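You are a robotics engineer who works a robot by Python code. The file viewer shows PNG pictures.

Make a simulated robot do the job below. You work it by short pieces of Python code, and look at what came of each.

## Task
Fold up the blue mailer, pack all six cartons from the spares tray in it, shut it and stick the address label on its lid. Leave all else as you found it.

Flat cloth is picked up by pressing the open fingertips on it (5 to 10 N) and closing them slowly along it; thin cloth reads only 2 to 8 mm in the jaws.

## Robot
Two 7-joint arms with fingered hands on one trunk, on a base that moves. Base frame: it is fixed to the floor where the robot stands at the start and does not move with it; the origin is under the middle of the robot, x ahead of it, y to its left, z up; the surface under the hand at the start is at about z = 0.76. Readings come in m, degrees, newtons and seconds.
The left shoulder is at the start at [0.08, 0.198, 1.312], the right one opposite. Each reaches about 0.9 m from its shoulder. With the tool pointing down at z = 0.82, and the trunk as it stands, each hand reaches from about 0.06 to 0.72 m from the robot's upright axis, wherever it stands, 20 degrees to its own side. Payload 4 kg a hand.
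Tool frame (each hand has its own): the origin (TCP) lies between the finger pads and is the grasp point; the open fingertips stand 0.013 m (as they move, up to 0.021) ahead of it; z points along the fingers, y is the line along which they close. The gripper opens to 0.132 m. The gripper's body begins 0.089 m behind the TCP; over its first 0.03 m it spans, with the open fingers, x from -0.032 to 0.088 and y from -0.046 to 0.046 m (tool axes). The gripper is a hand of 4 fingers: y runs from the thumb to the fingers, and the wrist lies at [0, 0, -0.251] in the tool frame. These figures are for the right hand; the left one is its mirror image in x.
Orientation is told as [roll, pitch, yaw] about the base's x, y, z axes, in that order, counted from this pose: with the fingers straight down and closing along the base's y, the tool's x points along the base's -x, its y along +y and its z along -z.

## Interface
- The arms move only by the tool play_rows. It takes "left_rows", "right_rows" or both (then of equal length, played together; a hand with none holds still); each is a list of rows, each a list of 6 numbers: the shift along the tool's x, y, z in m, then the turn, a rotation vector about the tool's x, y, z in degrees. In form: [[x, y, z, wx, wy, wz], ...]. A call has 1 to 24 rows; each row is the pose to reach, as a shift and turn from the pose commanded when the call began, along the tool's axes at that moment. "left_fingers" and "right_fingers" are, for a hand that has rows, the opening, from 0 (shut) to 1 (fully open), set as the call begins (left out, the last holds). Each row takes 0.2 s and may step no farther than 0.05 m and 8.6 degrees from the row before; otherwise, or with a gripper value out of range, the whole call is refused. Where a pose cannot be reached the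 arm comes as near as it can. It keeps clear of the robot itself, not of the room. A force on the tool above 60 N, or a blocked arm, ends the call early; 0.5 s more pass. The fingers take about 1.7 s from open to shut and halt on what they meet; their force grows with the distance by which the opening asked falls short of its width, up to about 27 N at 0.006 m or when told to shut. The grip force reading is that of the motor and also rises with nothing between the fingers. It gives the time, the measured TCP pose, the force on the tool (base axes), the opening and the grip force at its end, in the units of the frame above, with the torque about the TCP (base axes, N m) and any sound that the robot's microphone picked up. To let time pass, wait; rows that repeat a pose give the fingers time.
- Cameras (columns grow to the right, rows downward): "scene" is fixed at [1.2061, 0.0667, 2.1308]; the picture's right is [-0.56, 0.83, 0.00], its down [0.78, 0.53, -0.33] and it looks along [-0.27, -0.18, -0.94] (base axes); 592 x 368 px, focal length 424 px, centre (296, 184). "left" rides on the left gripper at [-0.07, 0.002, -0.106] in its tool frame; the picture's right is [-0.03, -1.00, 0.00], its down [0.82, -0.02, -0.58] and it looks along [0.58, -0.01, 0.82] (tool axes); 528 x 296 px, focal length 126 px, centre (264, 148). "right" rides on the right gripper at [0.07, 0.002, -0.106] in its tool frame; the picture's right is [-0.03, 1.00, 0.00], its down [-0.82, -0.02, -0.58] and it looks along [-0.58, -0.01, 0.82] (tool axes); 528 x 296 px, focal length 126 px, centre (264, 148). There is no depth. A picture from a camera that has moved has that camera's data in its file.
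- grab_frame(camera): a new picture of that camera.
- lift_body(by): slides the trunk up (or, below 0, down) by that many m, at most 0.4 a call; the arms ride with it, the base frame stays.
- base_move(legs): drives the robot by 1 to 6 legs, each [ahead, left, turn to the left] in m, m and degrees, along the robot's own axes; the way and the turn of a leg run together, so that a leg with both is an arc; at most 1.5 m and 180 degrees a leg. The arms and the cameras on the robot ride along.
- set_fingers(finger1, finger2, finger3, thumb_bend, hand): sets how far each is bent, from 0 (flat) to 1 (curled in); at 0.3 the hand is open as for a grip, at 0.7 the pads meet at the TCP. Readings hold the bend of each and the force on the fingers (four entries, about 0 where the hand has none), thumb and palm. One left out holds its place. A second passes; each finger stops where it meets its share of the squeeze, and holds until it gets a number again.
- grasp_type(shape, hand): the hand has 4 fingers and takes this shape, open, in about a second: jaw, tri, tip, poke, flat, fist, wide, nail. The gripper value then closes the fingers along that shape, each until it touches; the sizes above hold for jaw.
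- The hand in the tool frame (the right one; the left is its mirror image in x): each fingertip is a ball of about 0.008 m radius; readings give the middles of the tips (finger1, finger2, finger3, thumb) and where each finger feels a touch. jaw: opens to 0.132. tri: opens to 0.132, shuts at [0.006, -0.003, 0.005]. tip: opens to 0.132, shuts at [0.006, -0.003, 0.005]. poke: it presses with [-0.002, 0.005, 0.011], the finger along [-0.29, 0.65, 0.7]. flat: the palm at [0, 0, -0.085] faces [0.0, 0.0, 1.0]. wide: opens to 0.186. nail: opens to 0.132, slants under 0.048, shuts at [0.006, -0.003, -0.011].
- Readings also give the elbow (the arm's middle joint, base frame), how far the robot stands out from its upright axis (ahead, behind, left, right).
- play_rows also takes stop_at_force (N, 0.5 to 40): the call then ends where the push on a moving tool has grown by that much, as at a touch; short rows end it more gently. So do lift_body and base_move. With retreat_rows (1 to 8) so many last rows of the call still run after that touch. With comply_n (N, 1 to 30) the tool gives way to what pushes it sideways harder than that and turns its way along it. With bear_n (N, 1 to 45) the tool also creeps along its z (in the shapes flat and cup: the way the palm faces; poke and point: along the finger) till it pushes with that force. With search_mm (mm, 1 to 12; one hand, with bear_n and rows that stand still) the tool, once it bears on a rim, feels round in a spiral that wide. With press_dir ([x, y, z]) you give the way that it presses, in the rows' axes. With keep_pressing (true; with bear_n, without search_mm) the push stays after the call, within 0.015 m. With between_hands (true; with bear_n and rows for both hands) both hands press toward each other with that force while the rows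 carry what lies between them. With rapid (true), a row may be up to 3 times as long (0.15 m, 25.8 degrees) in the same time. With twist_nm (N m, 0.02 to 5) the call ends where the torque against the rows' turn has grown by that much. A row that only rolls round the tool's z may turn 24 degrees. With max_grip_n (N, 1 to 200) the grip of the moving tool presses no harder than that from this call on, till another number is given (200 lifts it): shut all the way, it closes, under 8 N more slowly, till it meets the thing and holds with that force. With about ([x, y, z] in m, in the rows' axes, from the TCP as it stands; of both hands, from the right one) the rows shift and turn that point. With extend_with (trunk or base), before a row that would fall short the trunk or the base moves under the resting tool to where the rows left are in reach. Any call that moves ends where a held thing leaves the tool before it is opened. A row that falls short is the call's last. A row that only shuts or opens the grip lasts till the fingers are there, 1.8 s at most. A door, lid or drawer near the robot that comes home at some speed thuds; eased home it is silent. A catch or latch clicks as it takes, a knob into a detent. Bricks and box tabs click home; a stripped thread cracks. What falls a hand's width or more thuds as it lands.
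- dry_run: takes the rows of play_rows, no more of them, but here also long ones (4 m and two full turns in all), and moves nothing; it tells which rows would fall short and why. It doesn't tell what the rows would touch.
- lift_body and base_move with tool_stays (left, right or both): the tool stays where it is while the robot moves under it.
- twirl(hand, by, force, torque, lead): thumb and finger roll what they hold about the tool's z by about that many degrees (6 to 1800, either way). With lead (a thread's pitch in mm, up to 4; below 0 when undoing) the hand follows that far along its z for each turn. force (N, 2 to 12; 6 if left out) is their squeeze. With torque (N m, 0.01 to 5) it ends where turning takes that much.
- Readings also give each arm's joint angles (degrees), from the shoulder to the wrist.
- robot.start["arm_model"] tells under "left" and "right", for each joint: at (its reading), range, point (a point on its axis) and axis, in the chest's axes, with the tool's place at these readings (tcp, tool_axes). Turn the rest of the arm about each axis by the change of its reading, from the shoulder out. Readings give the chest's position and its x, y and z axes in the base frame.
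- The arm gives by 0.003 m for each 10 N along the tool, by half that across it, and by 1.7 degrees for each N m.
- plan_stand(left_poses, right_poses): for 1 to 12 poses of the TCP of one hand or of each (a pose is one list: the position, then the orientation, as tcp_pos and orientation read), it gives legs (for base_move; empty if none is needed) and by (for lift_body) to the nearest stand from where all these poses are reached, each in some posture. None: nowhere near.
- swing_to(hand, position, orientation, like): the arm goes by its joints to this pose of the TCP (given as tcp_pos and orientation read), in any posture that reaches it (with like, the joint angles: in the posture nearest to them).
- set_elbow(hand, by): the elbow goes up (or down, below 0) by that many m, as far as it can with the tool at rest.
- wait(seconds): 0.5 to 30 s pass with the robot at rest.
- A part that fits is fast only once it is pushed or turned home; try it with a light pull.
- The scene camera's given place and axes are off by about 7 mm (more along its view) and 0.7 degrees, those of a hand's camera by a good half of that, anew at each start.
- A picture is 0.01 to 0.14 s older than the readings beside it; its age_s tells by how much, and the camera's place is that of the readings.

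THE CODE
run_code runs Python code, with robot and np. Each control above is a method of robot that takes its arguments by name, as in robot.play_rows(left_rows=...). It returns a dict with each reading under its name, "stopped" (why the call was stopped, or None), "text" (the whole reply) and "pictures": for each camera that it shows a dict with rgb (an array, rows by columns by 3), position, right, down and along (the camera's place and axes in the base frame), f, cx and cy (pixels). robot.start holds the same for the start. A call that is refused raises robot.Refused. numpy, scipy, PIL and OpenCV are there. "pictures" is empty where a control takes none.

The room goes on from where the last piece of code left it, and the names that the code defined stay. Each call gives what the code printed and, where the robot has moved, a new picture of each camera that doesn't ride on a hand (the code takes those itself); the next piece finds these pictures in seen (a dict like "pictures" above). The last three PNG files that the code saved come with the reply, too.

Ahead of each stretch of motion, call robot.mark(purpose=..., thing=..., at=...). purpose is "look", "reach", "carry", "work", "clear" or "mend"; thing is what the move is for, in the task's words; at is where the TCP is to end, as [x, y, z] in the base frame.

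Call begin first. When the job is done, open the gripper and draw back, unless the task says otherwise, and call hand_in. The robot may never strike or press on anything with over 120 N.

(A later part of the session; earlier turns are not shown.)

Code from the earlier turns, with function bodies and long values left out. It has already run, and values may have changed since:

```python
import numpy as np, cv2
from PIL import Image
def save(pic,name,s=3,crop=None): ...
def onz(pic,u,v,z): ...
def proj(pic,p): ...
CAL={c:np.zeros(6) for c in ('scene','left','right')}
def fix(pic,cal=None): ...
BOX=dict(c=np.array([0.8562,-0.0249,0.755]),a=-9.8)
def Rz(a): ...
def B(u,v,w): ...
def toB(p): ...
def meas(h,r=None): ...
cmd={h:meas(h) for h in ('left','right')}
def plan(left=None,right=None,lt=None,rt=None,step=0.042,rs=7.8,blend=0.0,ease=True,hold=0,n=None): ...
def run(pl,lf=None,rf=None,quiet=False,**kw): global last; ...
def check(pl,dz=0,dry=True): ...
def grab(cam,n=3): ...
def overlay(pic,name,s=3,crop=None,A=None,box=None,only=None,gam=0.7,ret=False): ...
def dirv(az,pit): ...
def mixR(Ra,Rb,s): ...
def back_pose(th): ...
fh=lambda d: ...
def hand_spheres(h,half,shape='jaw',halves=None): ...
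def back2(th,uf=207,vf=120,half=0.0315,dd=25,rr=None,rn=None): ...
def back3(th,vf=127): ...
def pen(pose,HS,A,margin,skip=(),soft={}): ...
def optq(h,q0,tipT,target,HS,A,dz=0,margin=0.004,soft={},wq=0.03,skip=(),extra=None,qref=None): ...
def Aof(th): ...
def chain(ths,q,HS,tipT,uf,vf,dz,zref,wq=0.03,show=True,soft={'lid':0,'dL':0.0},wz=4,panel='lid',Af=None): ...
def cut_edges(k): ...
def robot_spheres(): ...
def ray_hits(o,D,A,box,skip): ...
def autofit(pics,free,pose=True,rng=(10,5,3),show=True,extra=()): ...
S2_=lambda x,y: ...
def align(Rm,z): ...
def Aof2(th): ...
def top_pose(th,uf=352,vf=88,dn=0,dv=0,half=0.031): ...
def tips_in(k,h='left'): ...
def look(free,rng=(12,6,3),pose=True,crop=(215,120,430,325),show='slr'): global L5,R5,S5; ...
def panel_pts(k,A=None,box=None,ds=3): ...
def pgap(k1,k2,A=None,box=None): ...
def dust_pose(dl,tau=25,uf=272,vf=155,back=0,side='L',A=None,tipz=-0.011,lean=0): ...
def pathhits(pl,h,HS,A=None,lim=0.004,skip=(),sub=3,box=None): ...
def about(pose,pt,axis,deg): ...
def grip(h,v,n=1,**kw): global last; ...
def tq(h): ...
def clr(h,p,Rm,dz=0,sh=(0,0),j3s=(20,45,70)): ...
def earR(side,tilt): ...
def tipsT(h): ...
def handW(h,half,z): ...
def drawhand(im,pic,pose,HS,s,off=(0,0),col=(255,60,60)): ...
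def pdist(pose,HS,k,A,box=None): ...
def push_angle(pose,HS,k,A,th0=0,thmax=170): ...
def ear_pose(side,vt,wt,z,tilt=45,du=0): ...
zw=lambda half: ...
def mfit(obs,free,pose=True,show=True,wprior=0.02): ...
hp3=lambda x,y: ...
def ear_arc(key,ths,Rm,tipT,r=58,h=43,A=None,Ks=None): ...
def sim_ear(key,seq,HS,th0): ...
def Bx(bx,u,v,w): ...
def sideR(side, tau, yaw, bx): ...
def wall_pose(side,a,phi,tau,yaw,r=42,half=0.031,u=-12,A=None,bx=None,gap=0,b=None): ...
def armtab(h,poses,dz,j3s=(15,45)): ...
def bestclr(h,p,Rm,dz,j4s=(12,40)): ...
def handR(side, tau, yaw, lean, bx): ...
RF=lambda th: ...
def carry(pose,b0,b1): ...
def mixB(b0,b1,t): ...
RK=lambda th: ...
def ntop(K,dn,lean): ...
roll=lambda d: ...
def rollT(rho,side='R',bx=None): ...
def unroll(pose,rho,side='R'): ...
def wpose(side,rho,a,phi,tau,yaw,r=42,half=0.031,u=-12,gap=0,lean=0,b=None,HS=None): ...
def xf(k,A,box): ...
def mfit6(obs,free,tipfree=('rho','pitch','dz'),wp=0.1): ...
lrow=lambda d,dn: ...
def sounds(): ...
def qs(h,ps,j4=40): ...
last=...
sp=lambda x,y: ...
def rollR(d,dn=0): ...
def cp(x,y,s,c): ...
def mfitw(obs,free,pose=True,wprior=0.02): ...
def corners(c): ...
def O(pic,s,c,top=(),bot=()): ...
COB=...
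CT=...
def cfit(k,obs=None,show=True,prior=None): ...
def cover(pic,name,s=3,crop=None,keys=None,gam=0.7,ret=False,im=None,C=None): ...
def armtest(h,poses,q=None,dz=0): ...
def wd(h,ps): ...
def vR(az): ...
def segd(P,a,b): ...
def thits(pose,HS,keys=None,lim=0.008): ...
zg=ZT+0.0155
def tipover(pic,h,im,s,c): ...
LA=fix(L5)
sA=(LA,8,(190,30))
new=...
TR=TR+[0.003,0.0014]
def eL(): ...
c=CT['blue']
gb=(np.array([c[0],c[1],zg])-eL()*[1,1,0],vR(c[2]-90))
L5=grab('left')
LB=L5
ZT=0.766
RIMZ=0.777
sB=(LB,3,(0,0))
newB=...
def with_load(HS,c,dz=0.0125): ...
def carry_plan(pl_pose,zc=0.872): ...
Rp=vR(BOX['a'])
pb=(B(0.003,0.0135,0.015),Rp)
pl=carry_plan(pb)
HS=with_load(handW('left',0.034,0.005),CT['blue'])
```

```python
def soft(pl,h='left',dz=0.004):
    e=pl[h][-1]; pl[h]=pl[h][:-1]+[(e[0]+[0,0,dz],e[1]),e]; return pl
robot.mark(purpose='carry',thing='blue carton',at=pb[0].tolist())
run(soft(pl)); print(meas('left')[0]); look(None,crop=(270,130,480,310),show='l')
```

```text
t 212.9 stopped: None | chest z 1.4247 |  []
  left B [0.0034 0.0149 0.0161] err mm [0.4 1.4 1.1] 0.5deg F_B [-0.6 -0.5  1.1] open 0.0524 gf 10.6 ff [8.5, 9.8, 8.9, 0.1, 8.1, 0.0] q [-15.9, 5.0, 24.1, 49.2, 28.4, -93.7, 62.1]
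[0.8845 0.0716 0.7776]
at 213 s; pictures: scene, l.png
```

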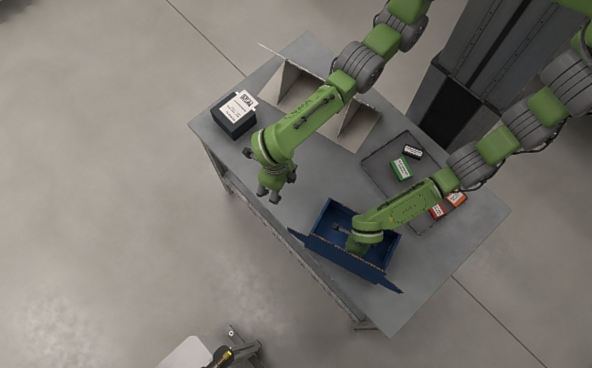

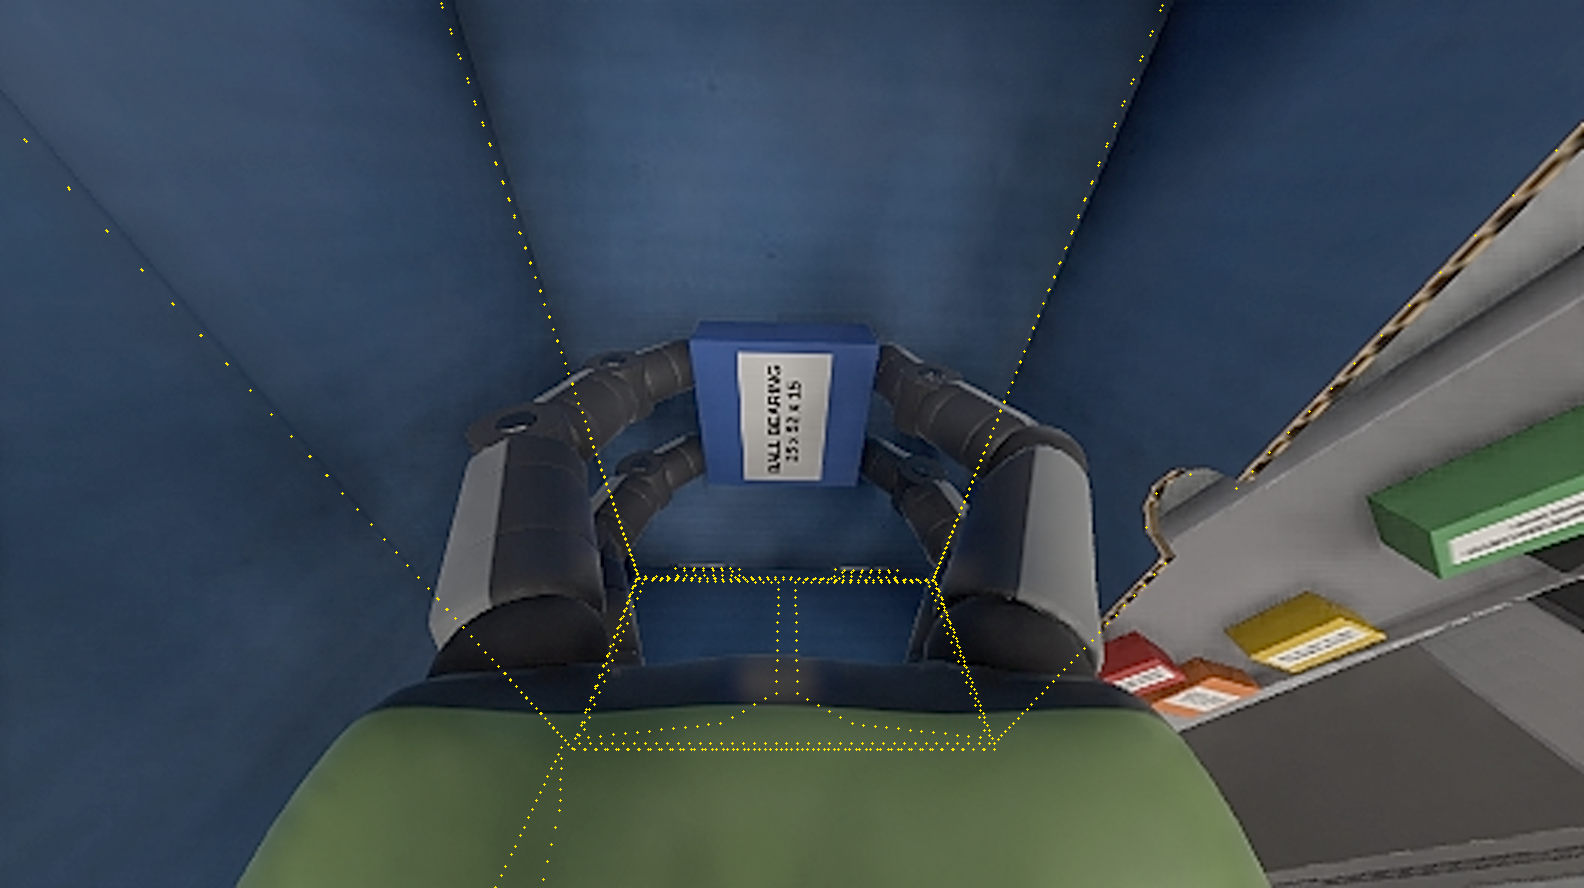

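```python
IN={}
def placed(k,dz=0.0):
    p,Rm=meas('left'); c=CT.pop(k); IN[k]=np.r_[p[0],p[1],BOX['a']+90,c[3:6],0.765+dz]
def reach_plan(g,zc=0.865):
    p0,R0=cmd['left']; p1,R1=g; a=np.array([p0[0],p0[1],0]); b=np.array([p1[0],p1[1],0]); d=(b-a)/np.linalg.norm(b-a)
    return soft(plan(left=[(a+[0,0,zc-0.012],R0),(a+[0,0,zc+0.008]+d*0.045,R0),(b+[0,0,zc]-d*0.07,mixR(R0,R1,0.85)),(b+[0,0,0.83],R1),g],blend=0.022,step=0.044))
def allhits(pl,HS,lim=0.006,keys=None):
    out={}; P=[cmd['left']]+pl['left']
    for a,b in zip(P[:-1],P[1:]):
        for t in (0.5,1):
            for k,v in thits((a[0]*(1-t)+b[0]*t,mixR(a[1],b[1],t)),HS,keys,lim).items():
                if k not in out or v<out[k]: out[k]=v
    return {k:(float(v[0]),v[1]) for k,v in out.items()},pathhits(pl,'left',HS,lim=0.01,skip=('table','base'))
ZG=0.7802
placed('blue'); op=0.060
c=CT['yellow']; g=(np.array([c[0]-0.001,c[1],ZG]),vR(c[2]-90))
pl=reach_plan(g); print(allhits(pl,handW('left',op/2+0.008,0.005))); check(pl)
robot.mark(purpose='clear',thing='blue carton',at=cmd['left'][0].tolist()); grip('left',op/0.186,1)
robot.mark(purpose='reach',thing='yellow carton',at=g[0].tolist()); run(pl); print(meas('left')[0])
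if not last['stopped'] and abs(last['left_wrist_force'][2])<6: grip('left',0,1,max_grip_n=10)
L5=grab('left'); cover(L5,'l.png')
```

```text
({'yellow': (4.9, 'f2.tip')}, {})
left 13 rows; ik err [0.004 0.002 0.2  ] q end [-52. -56.  30.  98.  24. -84.  72.]
every row is in reach
left fingertips at the last pose, as now bent (base frame): [[0.583, 0.156, 0.775], [0.594, 0.19, 0.775], [0.529, 0.208, 0.775], [0.519, 0.174, 0.775]]
t 214.1 stopped: None | chest z 1.4247 |  []
  left B [0.0029 0.0134 0.0153] err mm [-0.1 -0.1  0.3] 0.3deg F_B [-1.1 -0.2  2.4] open 0.059 gf 0.1 ff [1.0, 0.9, 0.4, 0.0, 0.0, 0.0] q [-16.0, 4.8, 24.1, 49.4, 28.3, -93.5, 62.0]
t 217.0 stopped: None | chest z 1.4072 |  []
  left B [-0.3096  0.1624  0.019 ] err mm [ 1.  -0.3  0.3] 0.3deg F_B [-0.4 -0.5  1. ] open 0.0598 gf 0.0 ff [0.1, 0.1, 0.0, 0.0, 0.0, 0.0] q [-50.9, -58.7, 32.0, 99.8, 25.4, -86.9, 71.9]
[0.5569 0.1828 0.7805]
t 218.4 stopped: None | chest z 1.4072 |  []
  left B [-0.3095  0.1624  0.0192] err mm [ 1.1 -0.3  0.5] 0.3deg F_B [0.  0.3 0.3] open 0.0434 gf 10.2 ff [8.3, 8.0, 8.3, 0.0, 8.3, 0.0] q [-50.8, -58.8, 32.0, 99.9, 25.5, -86.9, 71.7]
at 218 s; pictures: scene, l.png
```

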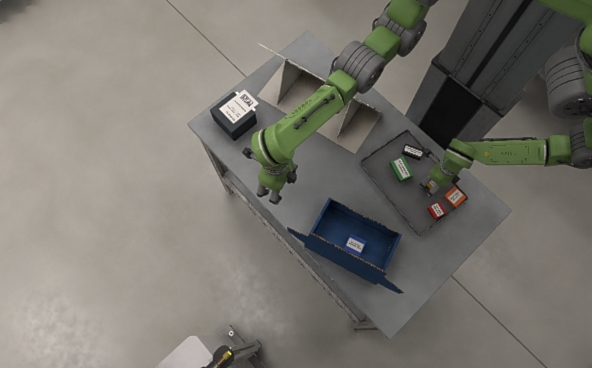

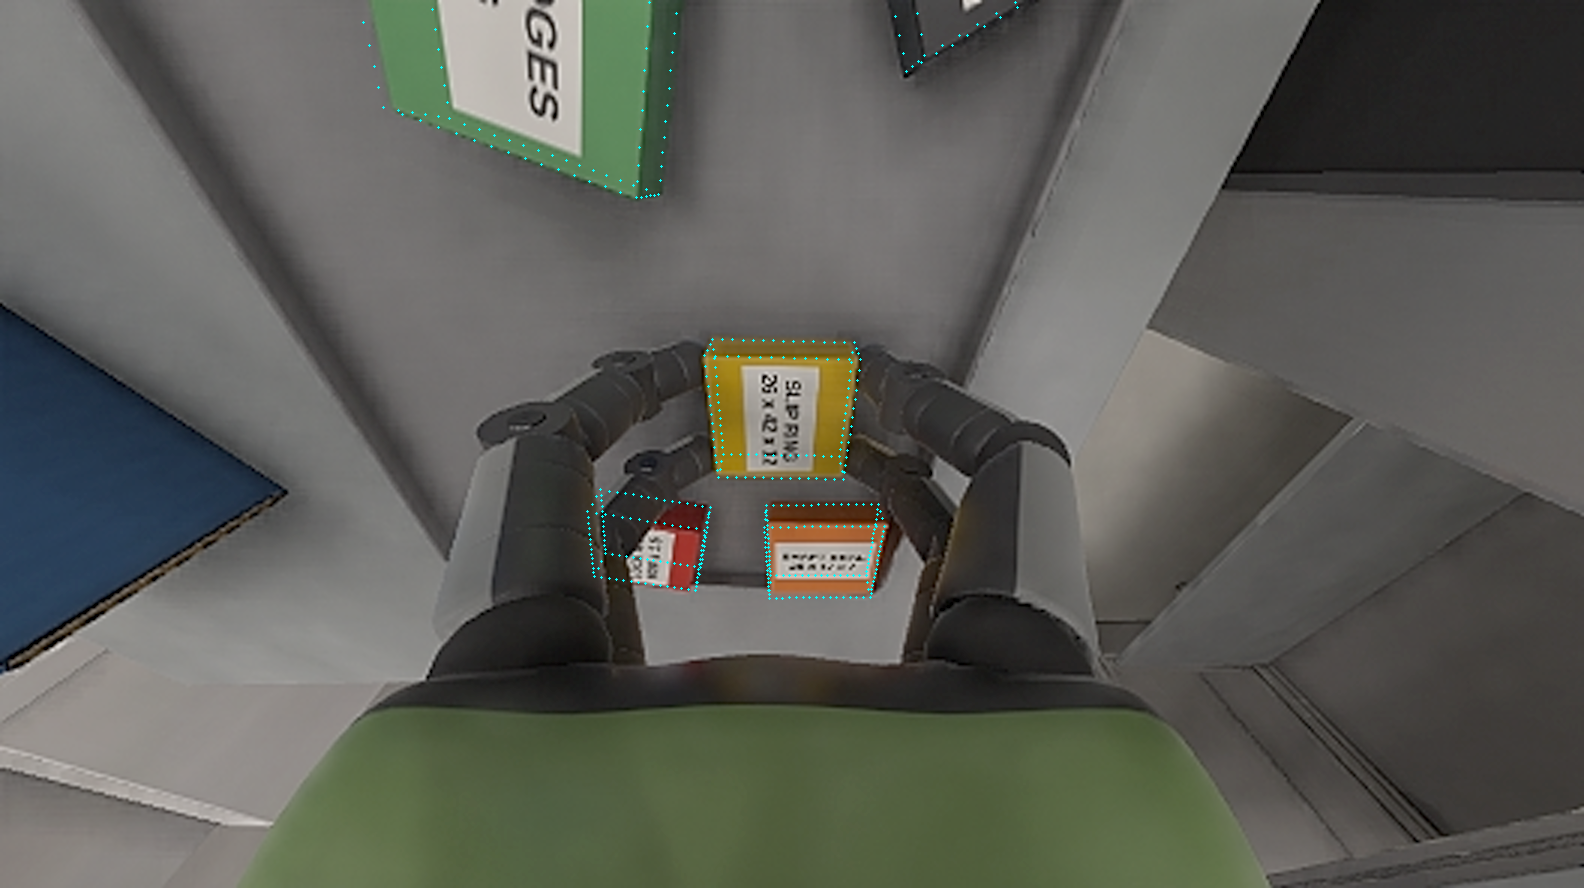

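```python
LC=L5
def place(k,u,v,w):
    pp=(B(u,v,w),Rp); pl=soft(carry_plan(pp)); HS=with_load(handW('left',CT[k][4]/2+0.007,0.005),CT[k],0.0145)
    h=pathhits(pl,'left',HS,lim=0.006,skip=('table','base')); print(h); assert not h
    robot.mark(purpose='carry',thing=k+' carton',at=pp[0].tolist()); run(pl); print(meas('left')[0])
place('yellow',0.003,0.070,0.0172)
def rimover(pic,im,s,c):
    for i in range(4):
        for z in (RIMZ,ZT):
            Q=np.c_[np.linspace(TR[i],TR[(i+1)%4],120),np.full(120,z)]; ok=(Q-pic['position'])@pic['along']>0.01
            for x,y in (proj(pic,Q[ok])-c)*s:
                if abs(x)<1e4 and abs(y)<1e4: cv2.circle(im,(int(x),int(y)),1,(255,255,0) if z==RIMZ else (255,0,255),-1)
    return im
cr=(195,150,325,215); im=cover(LC,None,12,cr,ret=True,keys=['red','orange']); Image.fromarray(rimover(LC,im,12,cr[:2])).save('a.png')
cr=(280,0,400,140); im=cover(LC,None,7,cr,ret=True,keys=['black']); Image.fromarray(rimover(LC,im,7,cr[:2])).save('b.png')
L5=grab('left'); overlay(L5,'l.png')
```

```text
{}
t 221.7 stopped: None | chest z 1.4076 |  []
  left B [0.0041 0.0713 0.017 ] err mm [ 1.1  1.3 -0.2] 0.2deg F_B [-0.3  0.1  1.1] open 0.0435 gf 9.9 ff [8.3, 8.3, 8.5, 0.1, 8.1, 0.0] q [-9.2, -6.0, 33.9, 54.1, 30.3, -98.6, 57.5]
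[0.8789 0.1278 0.7785]
at 222 s; pictures: scene, a.png, b.png, l.png
```

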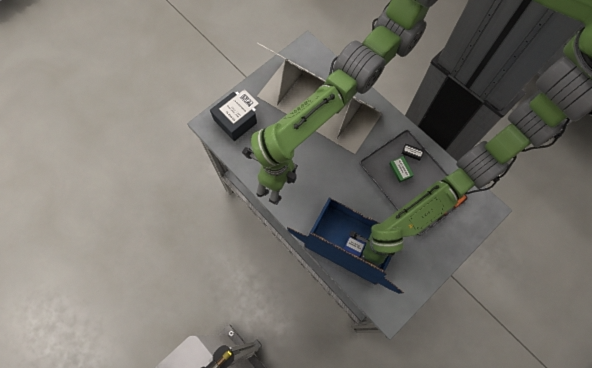

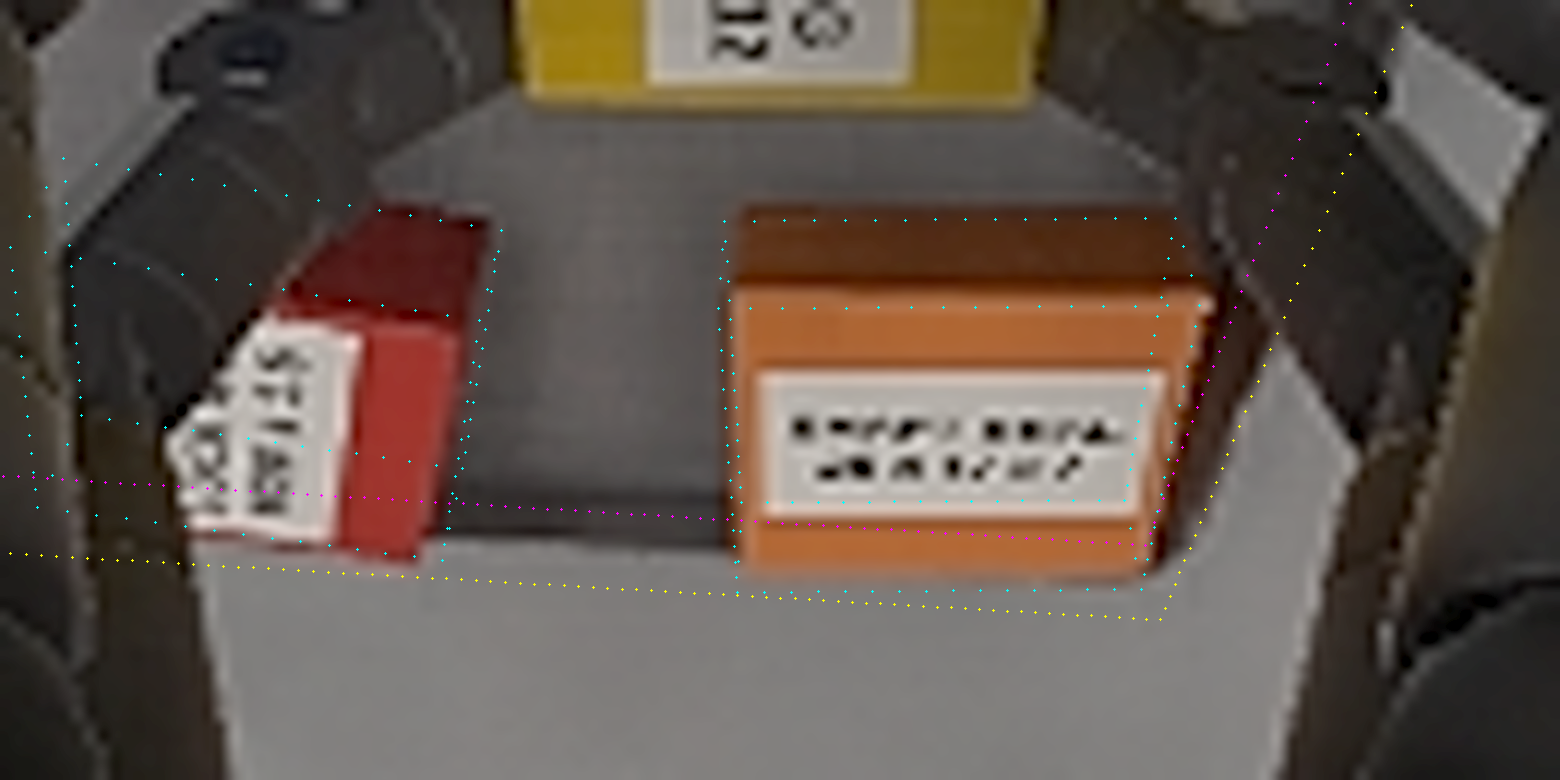

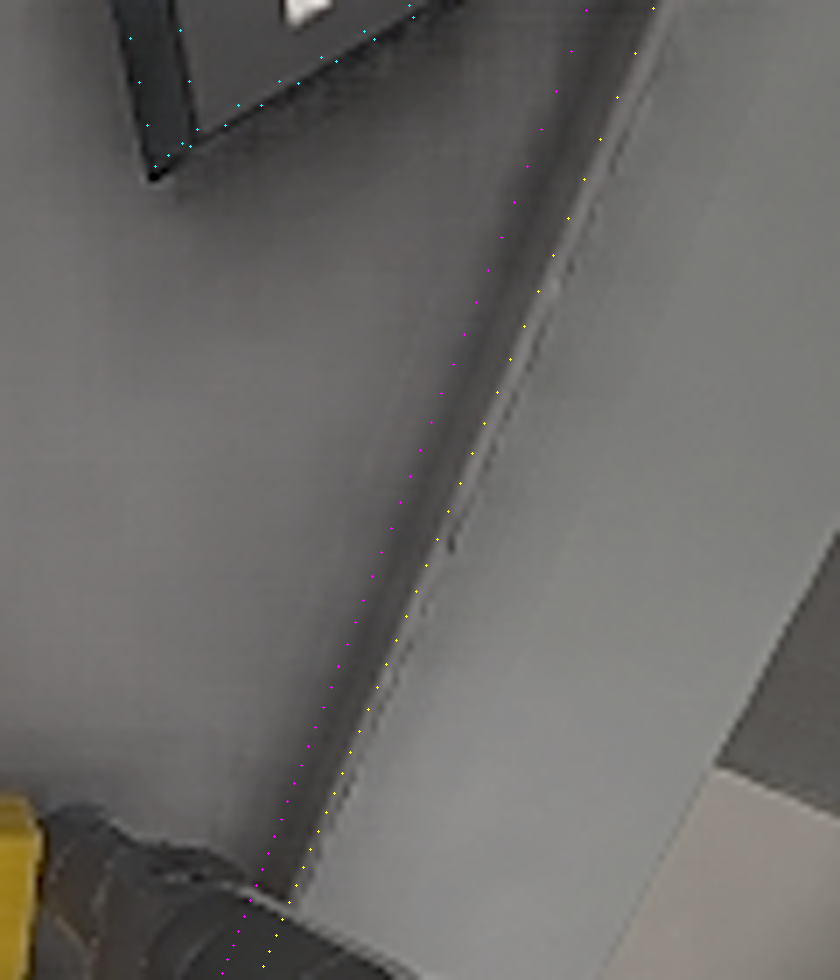

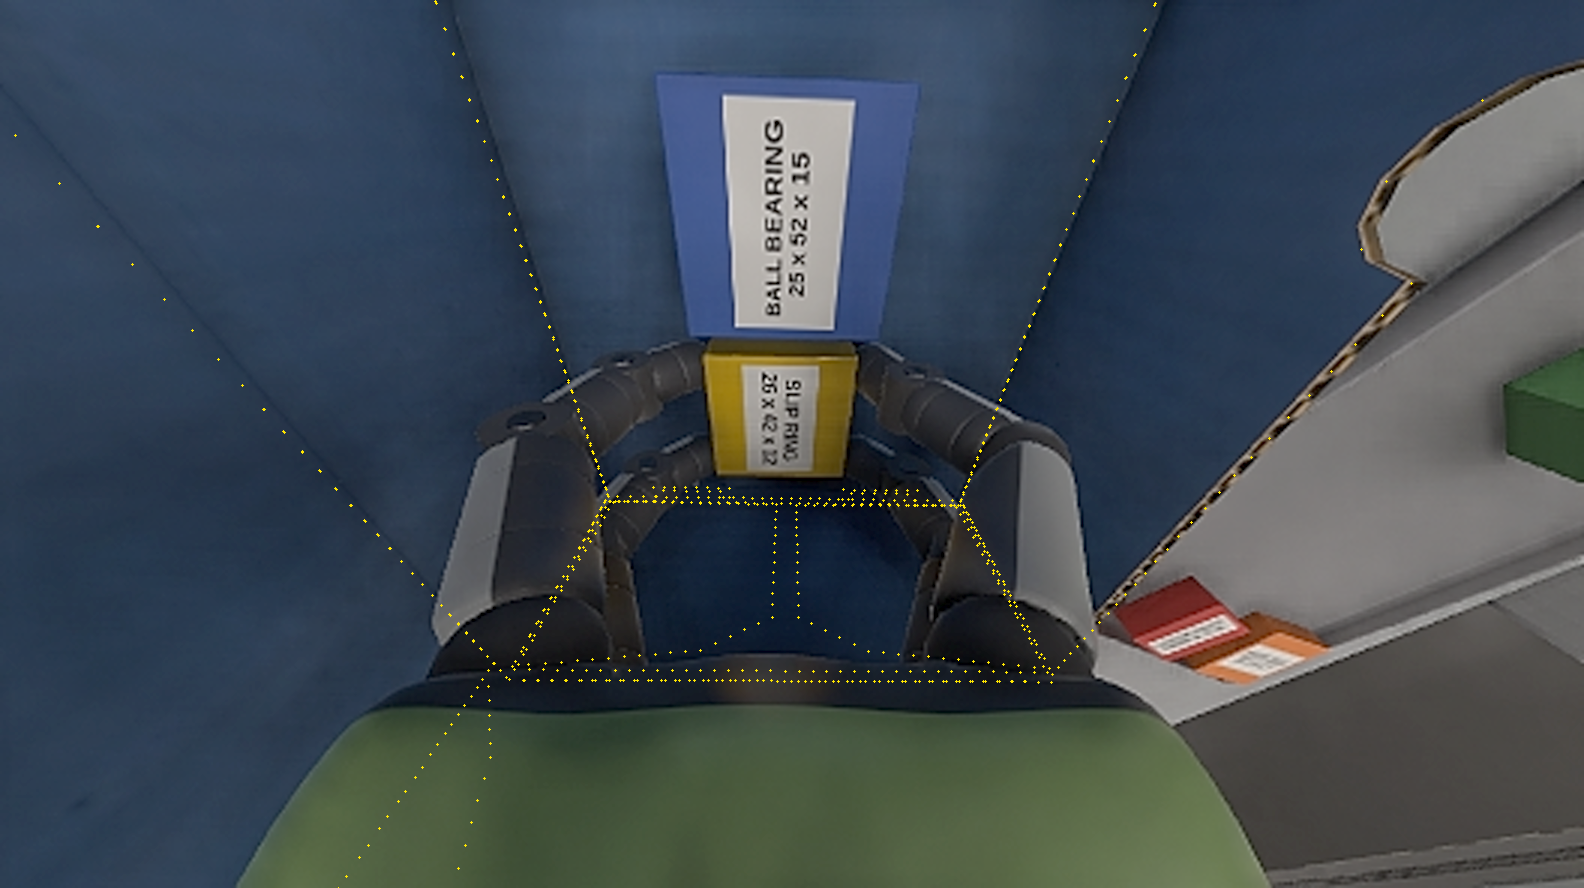

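```python
for x,y in ((460,487),(590,492),(720,498)): print(onz(LC,*cp(x,y,12,(195,150)),ZT).round(4))
for x,y in ((595,0),(445,410),(262,880)): print('near',onz(LC,*cp(x,y,7,(280,0)),ZT).round(4))
placed('yellow'); op=0.058; RIMZ=0.774
c=CT['red']; g=(np.array([c[0]-0.001,c[1],ZG]),vR(-24))
pl=reach_plan(g); k=[i for i,(p,_) in enumerate(pl['left']) if p[2]>0.80][-1]; pl={'left':pl['left'][:k]+[(g[0]+[0,0,0.035],g[1])]}
print(allhits(pl,handW('left',op/2+0.008,0.005)))
robot.mark(purpose='clear',thing='yellow carton',at=cmd['left'][0].tolist()); grip('left',op/0.186,1)
robot.mark(purpose='reach',thing='red carton',at=g[0].tolist()); run(pl); print(meas('left')[0])
L5=grab('left'); cr=(190,70,380,200); im=cover(L5,None,8,cr,ret=True); rimover(L5,im,8,cr[:2]); Image.fromarray(tipover(L5,'left',im,8,cr[:2])).save('a.png')
```

```text
[0.6256 0.2691 0.766 ]
[0.6095 0.2745 0.766 ]
[0.5933 0.2802 0.766 ]
near [0.4645 0.1034 0.766 ]
near [0.4748 0.1329 0.766 ]
near [0.4957 0.1878 0.766 ]
({}, {})
t 222.8 stopped: None | chest z 1.4076 |  []
  left B [0.0027 0.0701 0.0171] err mm [-0.3  0.1 -0.1] 0.3deg F_B [-0.4 -0.1  0. ] open 0.0579 gf 0.1 ff [0.0, 0.1, 0.1, 0.0, 0.1, 0.1] q [-9.2, -6.0, 33.8, 54.1, 30.3, -98.5, 57.4]
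Traceback (most recent call last):
  File "code161", line 8, in <module>
    robot.mark(purpose='reach',thing='red carton',at=g[0].tolist()); run(pl); print(meas('left')[0])
                                                                     ~~~^^^^
  File "code10", line 58, in run
    last=robot.play_rows(**a,**kw)
Refused: row 9 steps farther than a row can; nothing moved
at 223 s; pictures: scene
```

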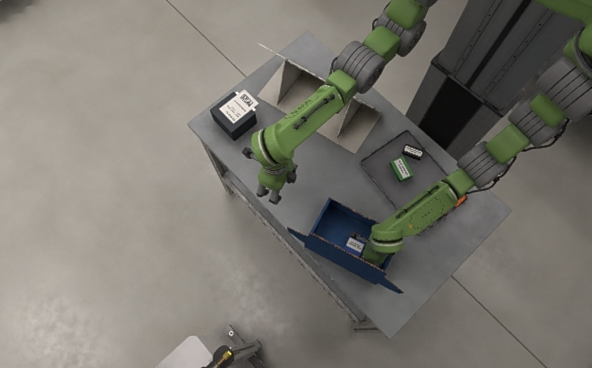

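```python
def hover_plan(g,dz=0.035,zc=0.865):
    p0,R0=cmd['left']; p1,R1=g; a=np.array([p0[0],p0[1],0]); b=np.array([p1[0],p1[1],0]); d=(b-a)/np.linalg.norm(b-a)
    return plan(left=[(a+[0,0,zc-0.012],R0),(a+[0,0,zc+0.008]+d*0.045,R0),(b+[0,0,zc]-d*0.07,mixR(R0,R1,0.85)),(b+[0,0,p1[2]+dz+0.018]-d*0.005,R1),(p1+[0,0,dz],R1)],blend=0.022,step=0.044)
pl=hover_plan(g); h=allhits(pl,handW('left',op/2+0.008,0.005)); print(h)
run(pl); print(meas('left')[0])
L5=grab('left'); cr=(190,70,380,200); im=cover(L5,None,8,cr,ret=True); rimover(L5,im,8,cr[:2]); Image.fromarray(tipover(L5,'left',im,8,cr[:2])).save('a.png')
```

```text
({}, {})
t 225.4 stopped: None | chest z 1.4072 |  []
  left B [-0.2277  0.205   0.0527] err mm [ 0.1 -0.5 -1. ] 0.6deg F_B [-0.  -0.1  0.3] open 0.0583 gf 0.0 ff [0.1, 0.1, 0.0, 0.0, 0.0, 0.0] q [-2.8, -60.0, 39.2, 100.9, 29.4, -95.9, 19.6]
[0.6334 0.2344 0.8142]
at 225 s; pictures: scene, a.png
```

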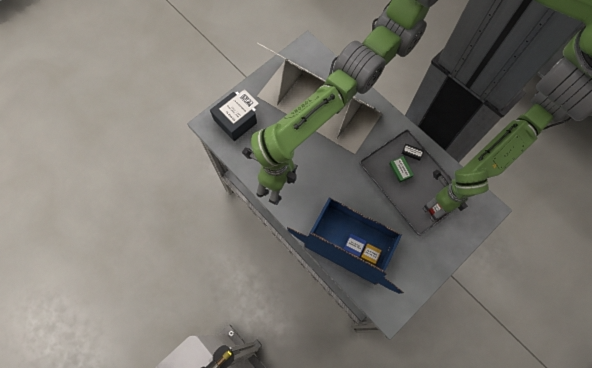

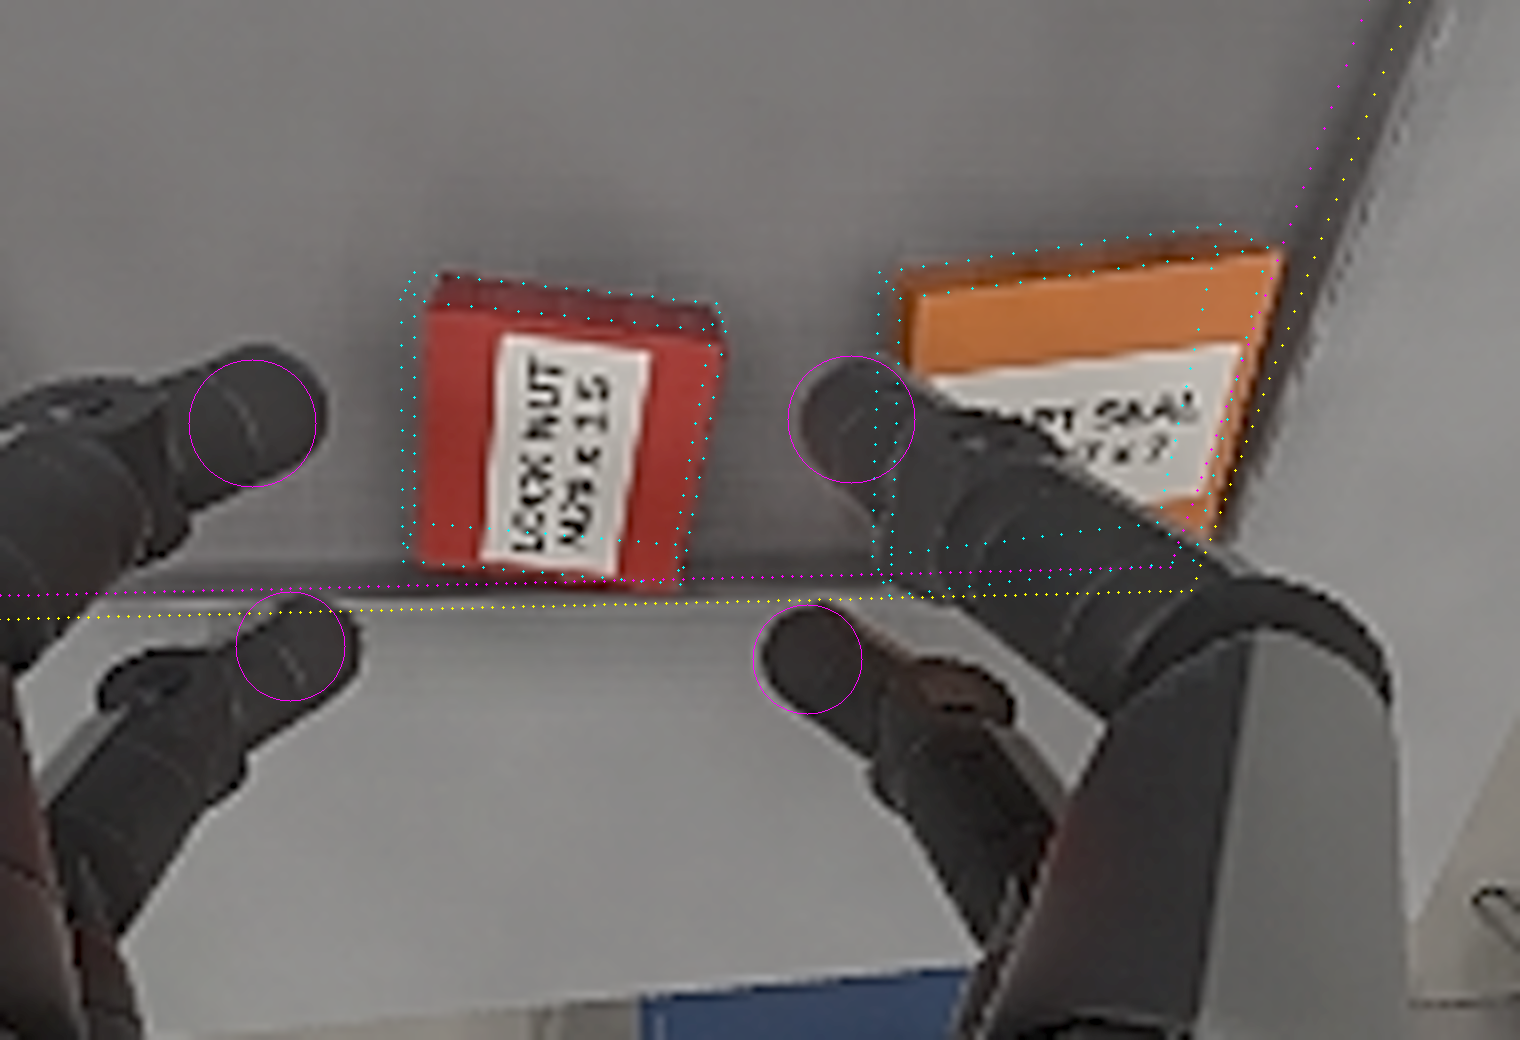

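```python
LD=L5; sD=(LD,8,(190,70))
for x,y in ((150,600),(780,586)): print('top',onz(LD,*cp(x,y,8,(190,70)),RIMZ).round(4))
for x,y in ((150,575),(780,560)): print('bot',onz(LD,*cp(x,y,8,(190,70)),ZT).round(4))
for x,y in ((1425,0),(1290,330),(1228,520)): print('near top',onz(LD,*cp(x,y,8,(190,70)),RIMZ).round(4))
cfit('red',O(*sD,[(425,305),(728,340),(681,592),(415,567)],[(440,270),(716,308)])*3+O(LC,12,(195,150),[(458,338),(418,565)],[(492,220)])*2+COB['red'][:12])
cfit('orange',O(*sD,[(912,295),(1286,250),(1215,535)],[(895,272),(1235,230)])*3+O(LC,12,(195,150),[(732,288),(1215,293),(1148,578),(742,575)],[(738,207)])*2+COB['orange'][:14])
print(corners(CT['red'])[:4].round(4),corners(CT['orange'])[:4].round(4))
```

```text
top [0.7143 0.2357 0.774 ]
top [0.6081 0.2762 0.774 ]
bot [0.7167 0.2344 0.766 ]
bot [0.6068 0.2761 0.766 ]
near top [0.5067 0.2213 0.774 ]
near top [0.5231 0.2609 0.774 ]
near top [0.5333 0.2925 0.774 ]
red [ 0.6334  0.2353 60.8767  0.0445  0.0441  0.015 ] [0.5 0.5 0.9 0.2 0.7 0.4 0.5 0.5 0.9 0.2 0.7 0.4 0.5 0.5 0.9 0.2 0.7 0.4 1.2 1.2 1.1 1.2 1.2 1.1 0.5 0.4 1.  1.3 0.3 0.4 1.1 3.6 1.3 0.8 1.2 3.8]
orange [  0.5578   0.2631 -15.081    0.0521   0.0508   0.0117] [0.3 0.6 2.5 0.6 0.6 0.3 0.6 2.5 0.6 0.6 0.3 0.6 2.5 0.6 0.6 0.8 0.7 0.8 0.3 1.1 0.8 0.7 0.8 0.3 1.1 0.7 0.4 0.6 0.2 0.8 1.2 0.7 1.  1.2 1.  1.  1.1 2.2 3. ]
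[[0.625  0.2655 0.781 ]
 [0.6635 0.244  0.781 ]
 [0.6418 0.2052 0.781 ]
 [0.6033 0.2266 0.781 ]] [[0.5895 0.2808 0.7777]
 [0.5763 0.2318 0.7777]
 [0.526  0.2453 0.7777]
 [0.5392 0.2944 0.7777]]
at 225 s; pictures: none, as the robot has not moved
```

```python
TR=np.array([[0.4285,0.0105],[0.5362,0.3045],[0.7445,0.2250],[0.636,-0.068]])
c=CT['red']; az=-22.5; g=(np.array([c[0],c[1],0.7808])-eL()*[1,1,0]+Rz(az)@[0,-0.0007,0],vR(az)); print(thits(g,handW('left',0.037,0.005)))
p0=cmd['left']; pl={'left':[(g[0]+[0,0,z],g[1]) for z in (0.018,0.005,0)]}
run(pl); print(meas('left')[0])
if not last['stopped'] and abs(last['left_wrist_force'][2])<6: grip('left',0,1,max_grip_n=10)
L5=grab('left'); save(L5,'a.png',6,(190,70,340,200))
if 0.038<last['left_opening']<0.046 and min(np.array(last['left_finger forces'])[[0,1,2,4]])>3:
    y=toB(IN['yellow'][:2].tolist()+[0.77]); print(y,IN['yellow'])
    place('red',0.003,0.0692,0.0172+0.0148); L5=grab('left'); overlay(L5,'l.png')
```

```text
{'rim': (np.float64(1.6), 'f3.tip'), 'red': (np.float64(3.9), 'f2.tip'), 'orange': (np.float64(4.3), 'f4.tip')}
t 226.3 stopped: None | chest z 1.4072 |  []
  left B [-0.2269  0.2043  0.0189] err mm [ 1.1 -1.5 -0.4] 0.3deg F_B [-0.2  0.2 -0.2] open 0.0583 gf 0.1 ff [0.1, 0.0, 0.0, 0.0, 0.0, 0.0] q [-2.8, -55.7, 35.9, 95.4, 27.0, -90.1, 18.4]
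[0.6343 0.2338 0.7804]
t 227.4 stopped: None | chest z 1.4072 |  []
  left B [-0.2273  0.2044  0.0191] err mm [ 0.7 -1.4 -0.2] 0.4deg F_B [0.2 0.9 0.6] open 0.0432 gf 8.9 ff [1.0, 0.4, 1.4, 0.0, 0.4, 0.0] q [-2.8, -55.8, 35.9, 95.5, 27.0, -90.1, 18.4]
at 227 s; pictures: scene, a.png
```

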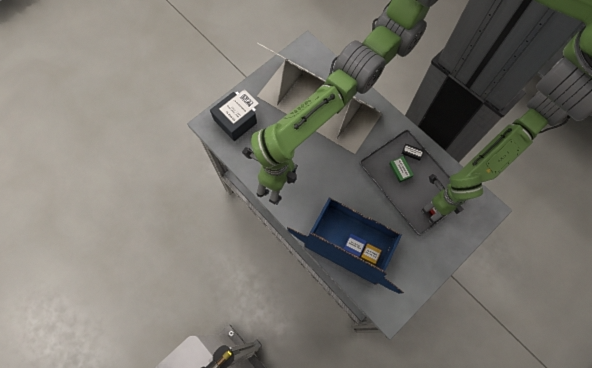

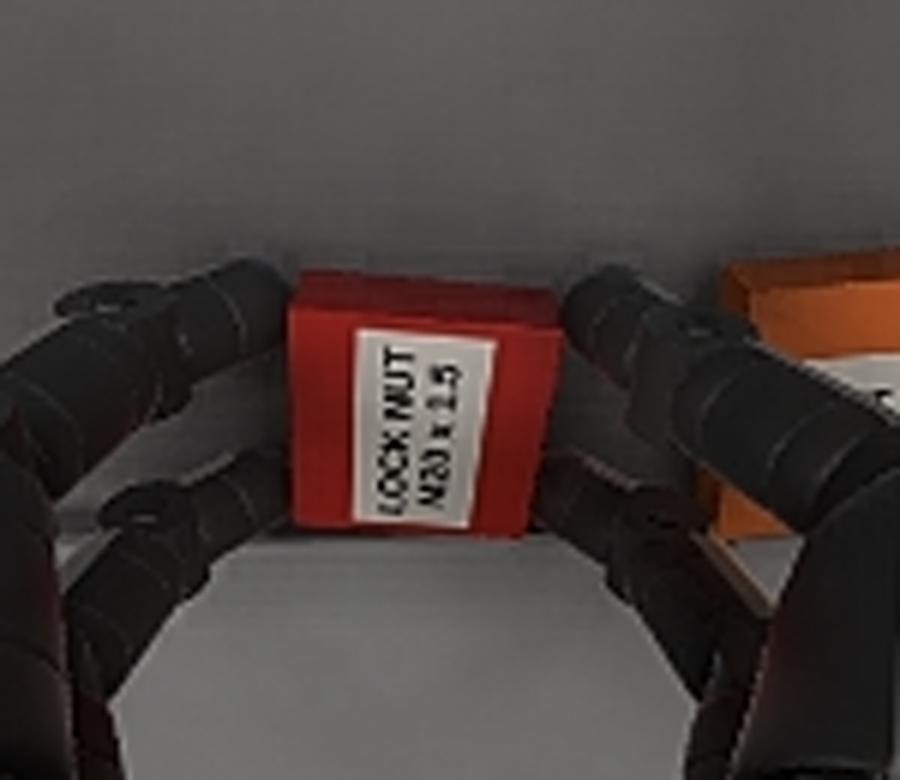

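```python
robot.mark(purpose='carry',thing='red carton',at=B(0.003,0.0692,0.032).tolist())
run({'left':[(cmd['left'][0]+[0,0,z],cmd['left'][1]) for z in (0.001,0.012)]})
if 0.038<last['left_opening']<0.046 and min(np.array(last['left_finger forces'])[[0,1,2,4]])>3:
    print(toB(IN['yellow'][:2].tolist()+[0.77]))
    place('red',0.003,0.0692,0.0172+0.0146); L5=grab('left'); overlay(L5,'l.png')
```

```text
t 228.3 stopped: None | chest z 1.4072 |  []
  left B [-0.2279  0.2041  0.0296] err mm [ 0.1 -1.6 -1.7] 0.4deg F_B [-0.6  0.3 -1.2] open 0.041 gf 10.0 ff [8.1, 8.3, 8.1, 0.0, 8.2, 0.1] q [-2.7, -57.3, 37.1, 97.2, 27.8, -92.0, 19.1]
[0.0041 0.0713 0.0085]
{}
t 231.0 stopped: None | chest z 1.4073 |  []
  left B [0.0043 0.0682 0.0334] err mm [ 1.3 -1.   1.6] 0.6deg F_B [-0.3  1.3  4.6] open 0.0413 gf 9.8 ff [8.5, 8.1, 9.2, 0.1, 9.0, 0.1] q [-9.3, -9.1, 41.3, 51.1, 31.4, -100.5, 58.5]
[0.8794 0.1247 0.7949]
at 231 s; pictures: scene, l.png
```

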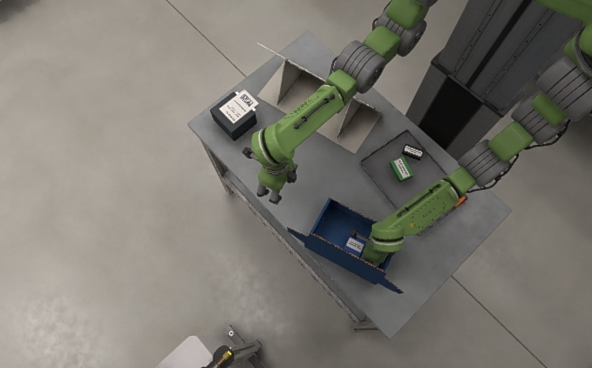

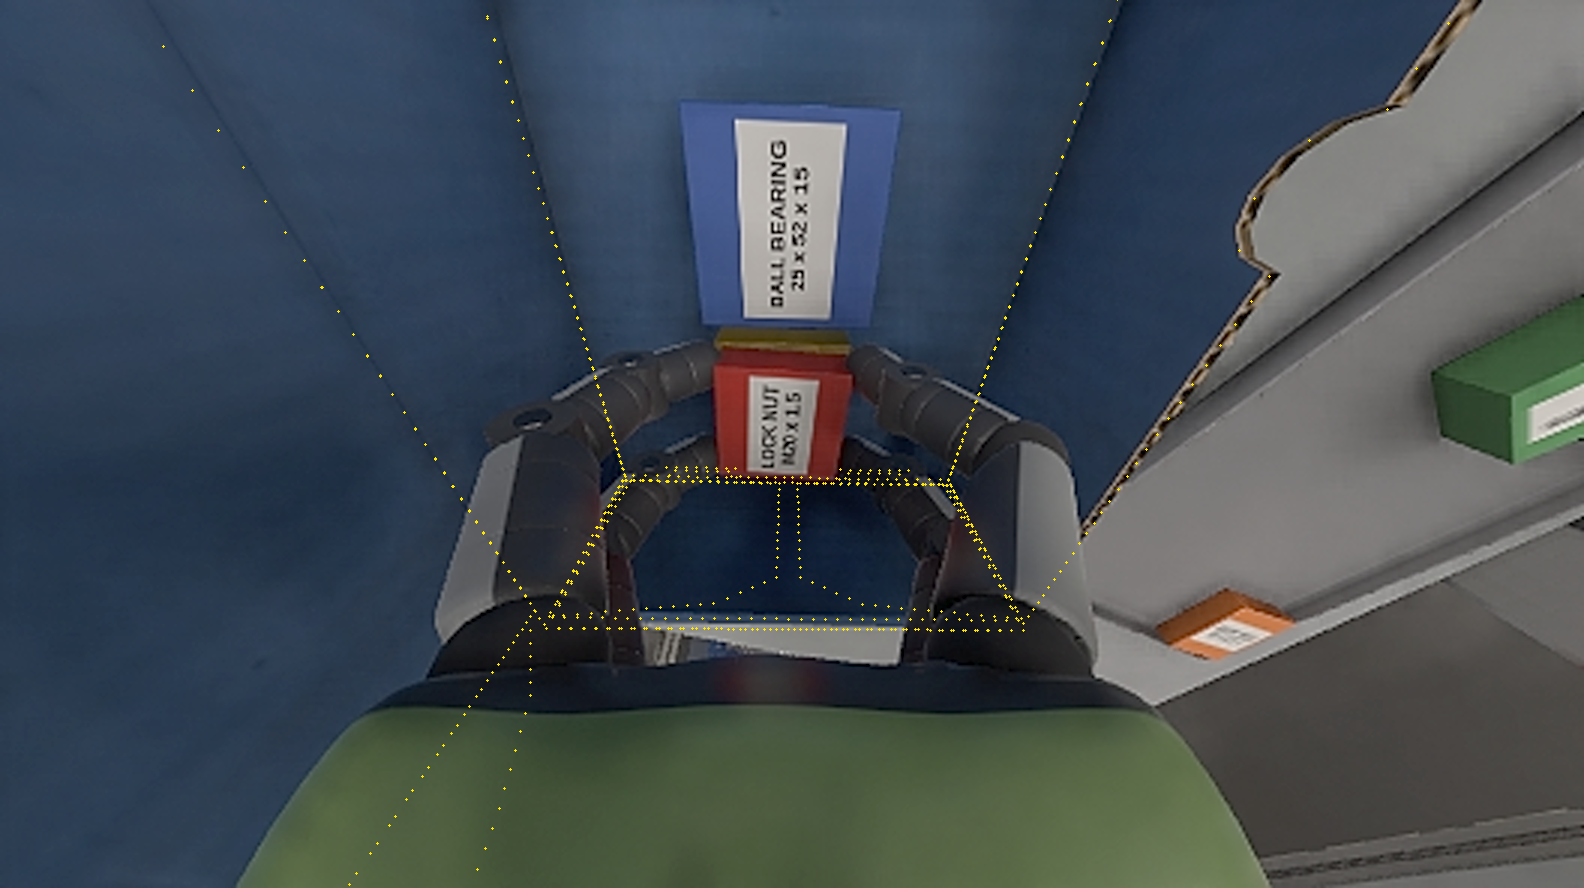

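```python
placed('red',0.016); op=0.062; half=op/2+0.008
c=CT['orange']; az=c[2]; ax=Rz(az)@[1,0,0]; lat=Rz(az)@[0,1,0]; cen=np.array([c[0],c[1],0])
g=(cen+ax*(-0.013+half)+[0,0,0.7897],vR(az))
pl=reach_plan(g); print(allhits(pl,handW('left',half,0.005))); check(pl)
robot.mark(purpose='clear',thing='red carton',at=cmd['left'][0].tolist()); grip('left',op/0.186,1)
robot.mark(purpose='reach',thing='orange carton',at=g[0].tolist()); run(pl); print(meas('left')[0])
L5=grab('left'); cr=(190,70,380,200); im=cover(L5,None,8,cr,ret=True); rimover(L5,im,8,cr[:2]); Image.fromarray(tipover(L5,'left',im,8,cr[:2])).save('a.png')
```

```text
({'orange': (-1.5, 'f3.tip'), 'rim': (3.4, 'f2.tip')}, {})
left 12 rows; ik err [0.004 0.002 0.268] q end [  3. -62.  29. 105.  25. -86.  18.]
every row is in reach
left fingertips at the last pose, as now bent (base frame): [[0.605, 0.231, 0.784], [0.616, 0.265, 0.784], [0.563, 0.279, 0.784], [0.552, 0.245, 0.784]]
t 232.8 stopped: None | chest z 1.4078 |  []
  left B [0.0047 0.0678 0.0331] err mm [ 1.7 -1.4  1.3] 0.6deg F_B [-0.5  0.6  0. ] open 0.0609 gf 0.1 ff [0.0, 0.1, 0.0, 0.0, 0.0, 0.1] q [-9.3, -9.1, 41.3, 51.1, 31.4, -100.4, 58.4]
t 235.6 stopped: None | chest z 1.4075 |  []
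  left B [-0.276   0.2304  0.0285] err mm [-0.5 -2.1  0.3] 0.5deg F_B [-0.5  0.5  8.7] open 0.0613 gf 0.1 ff [0.0, 0.0, 8.7, 0.0, 0.0, 0.0] q [2.7, -64.3, 33.5, 102.5, 25.0, -85.6, 19.0]
[0.5826 0.2542 0.79  ]
at 236 s; pictures: scene, a.png
```

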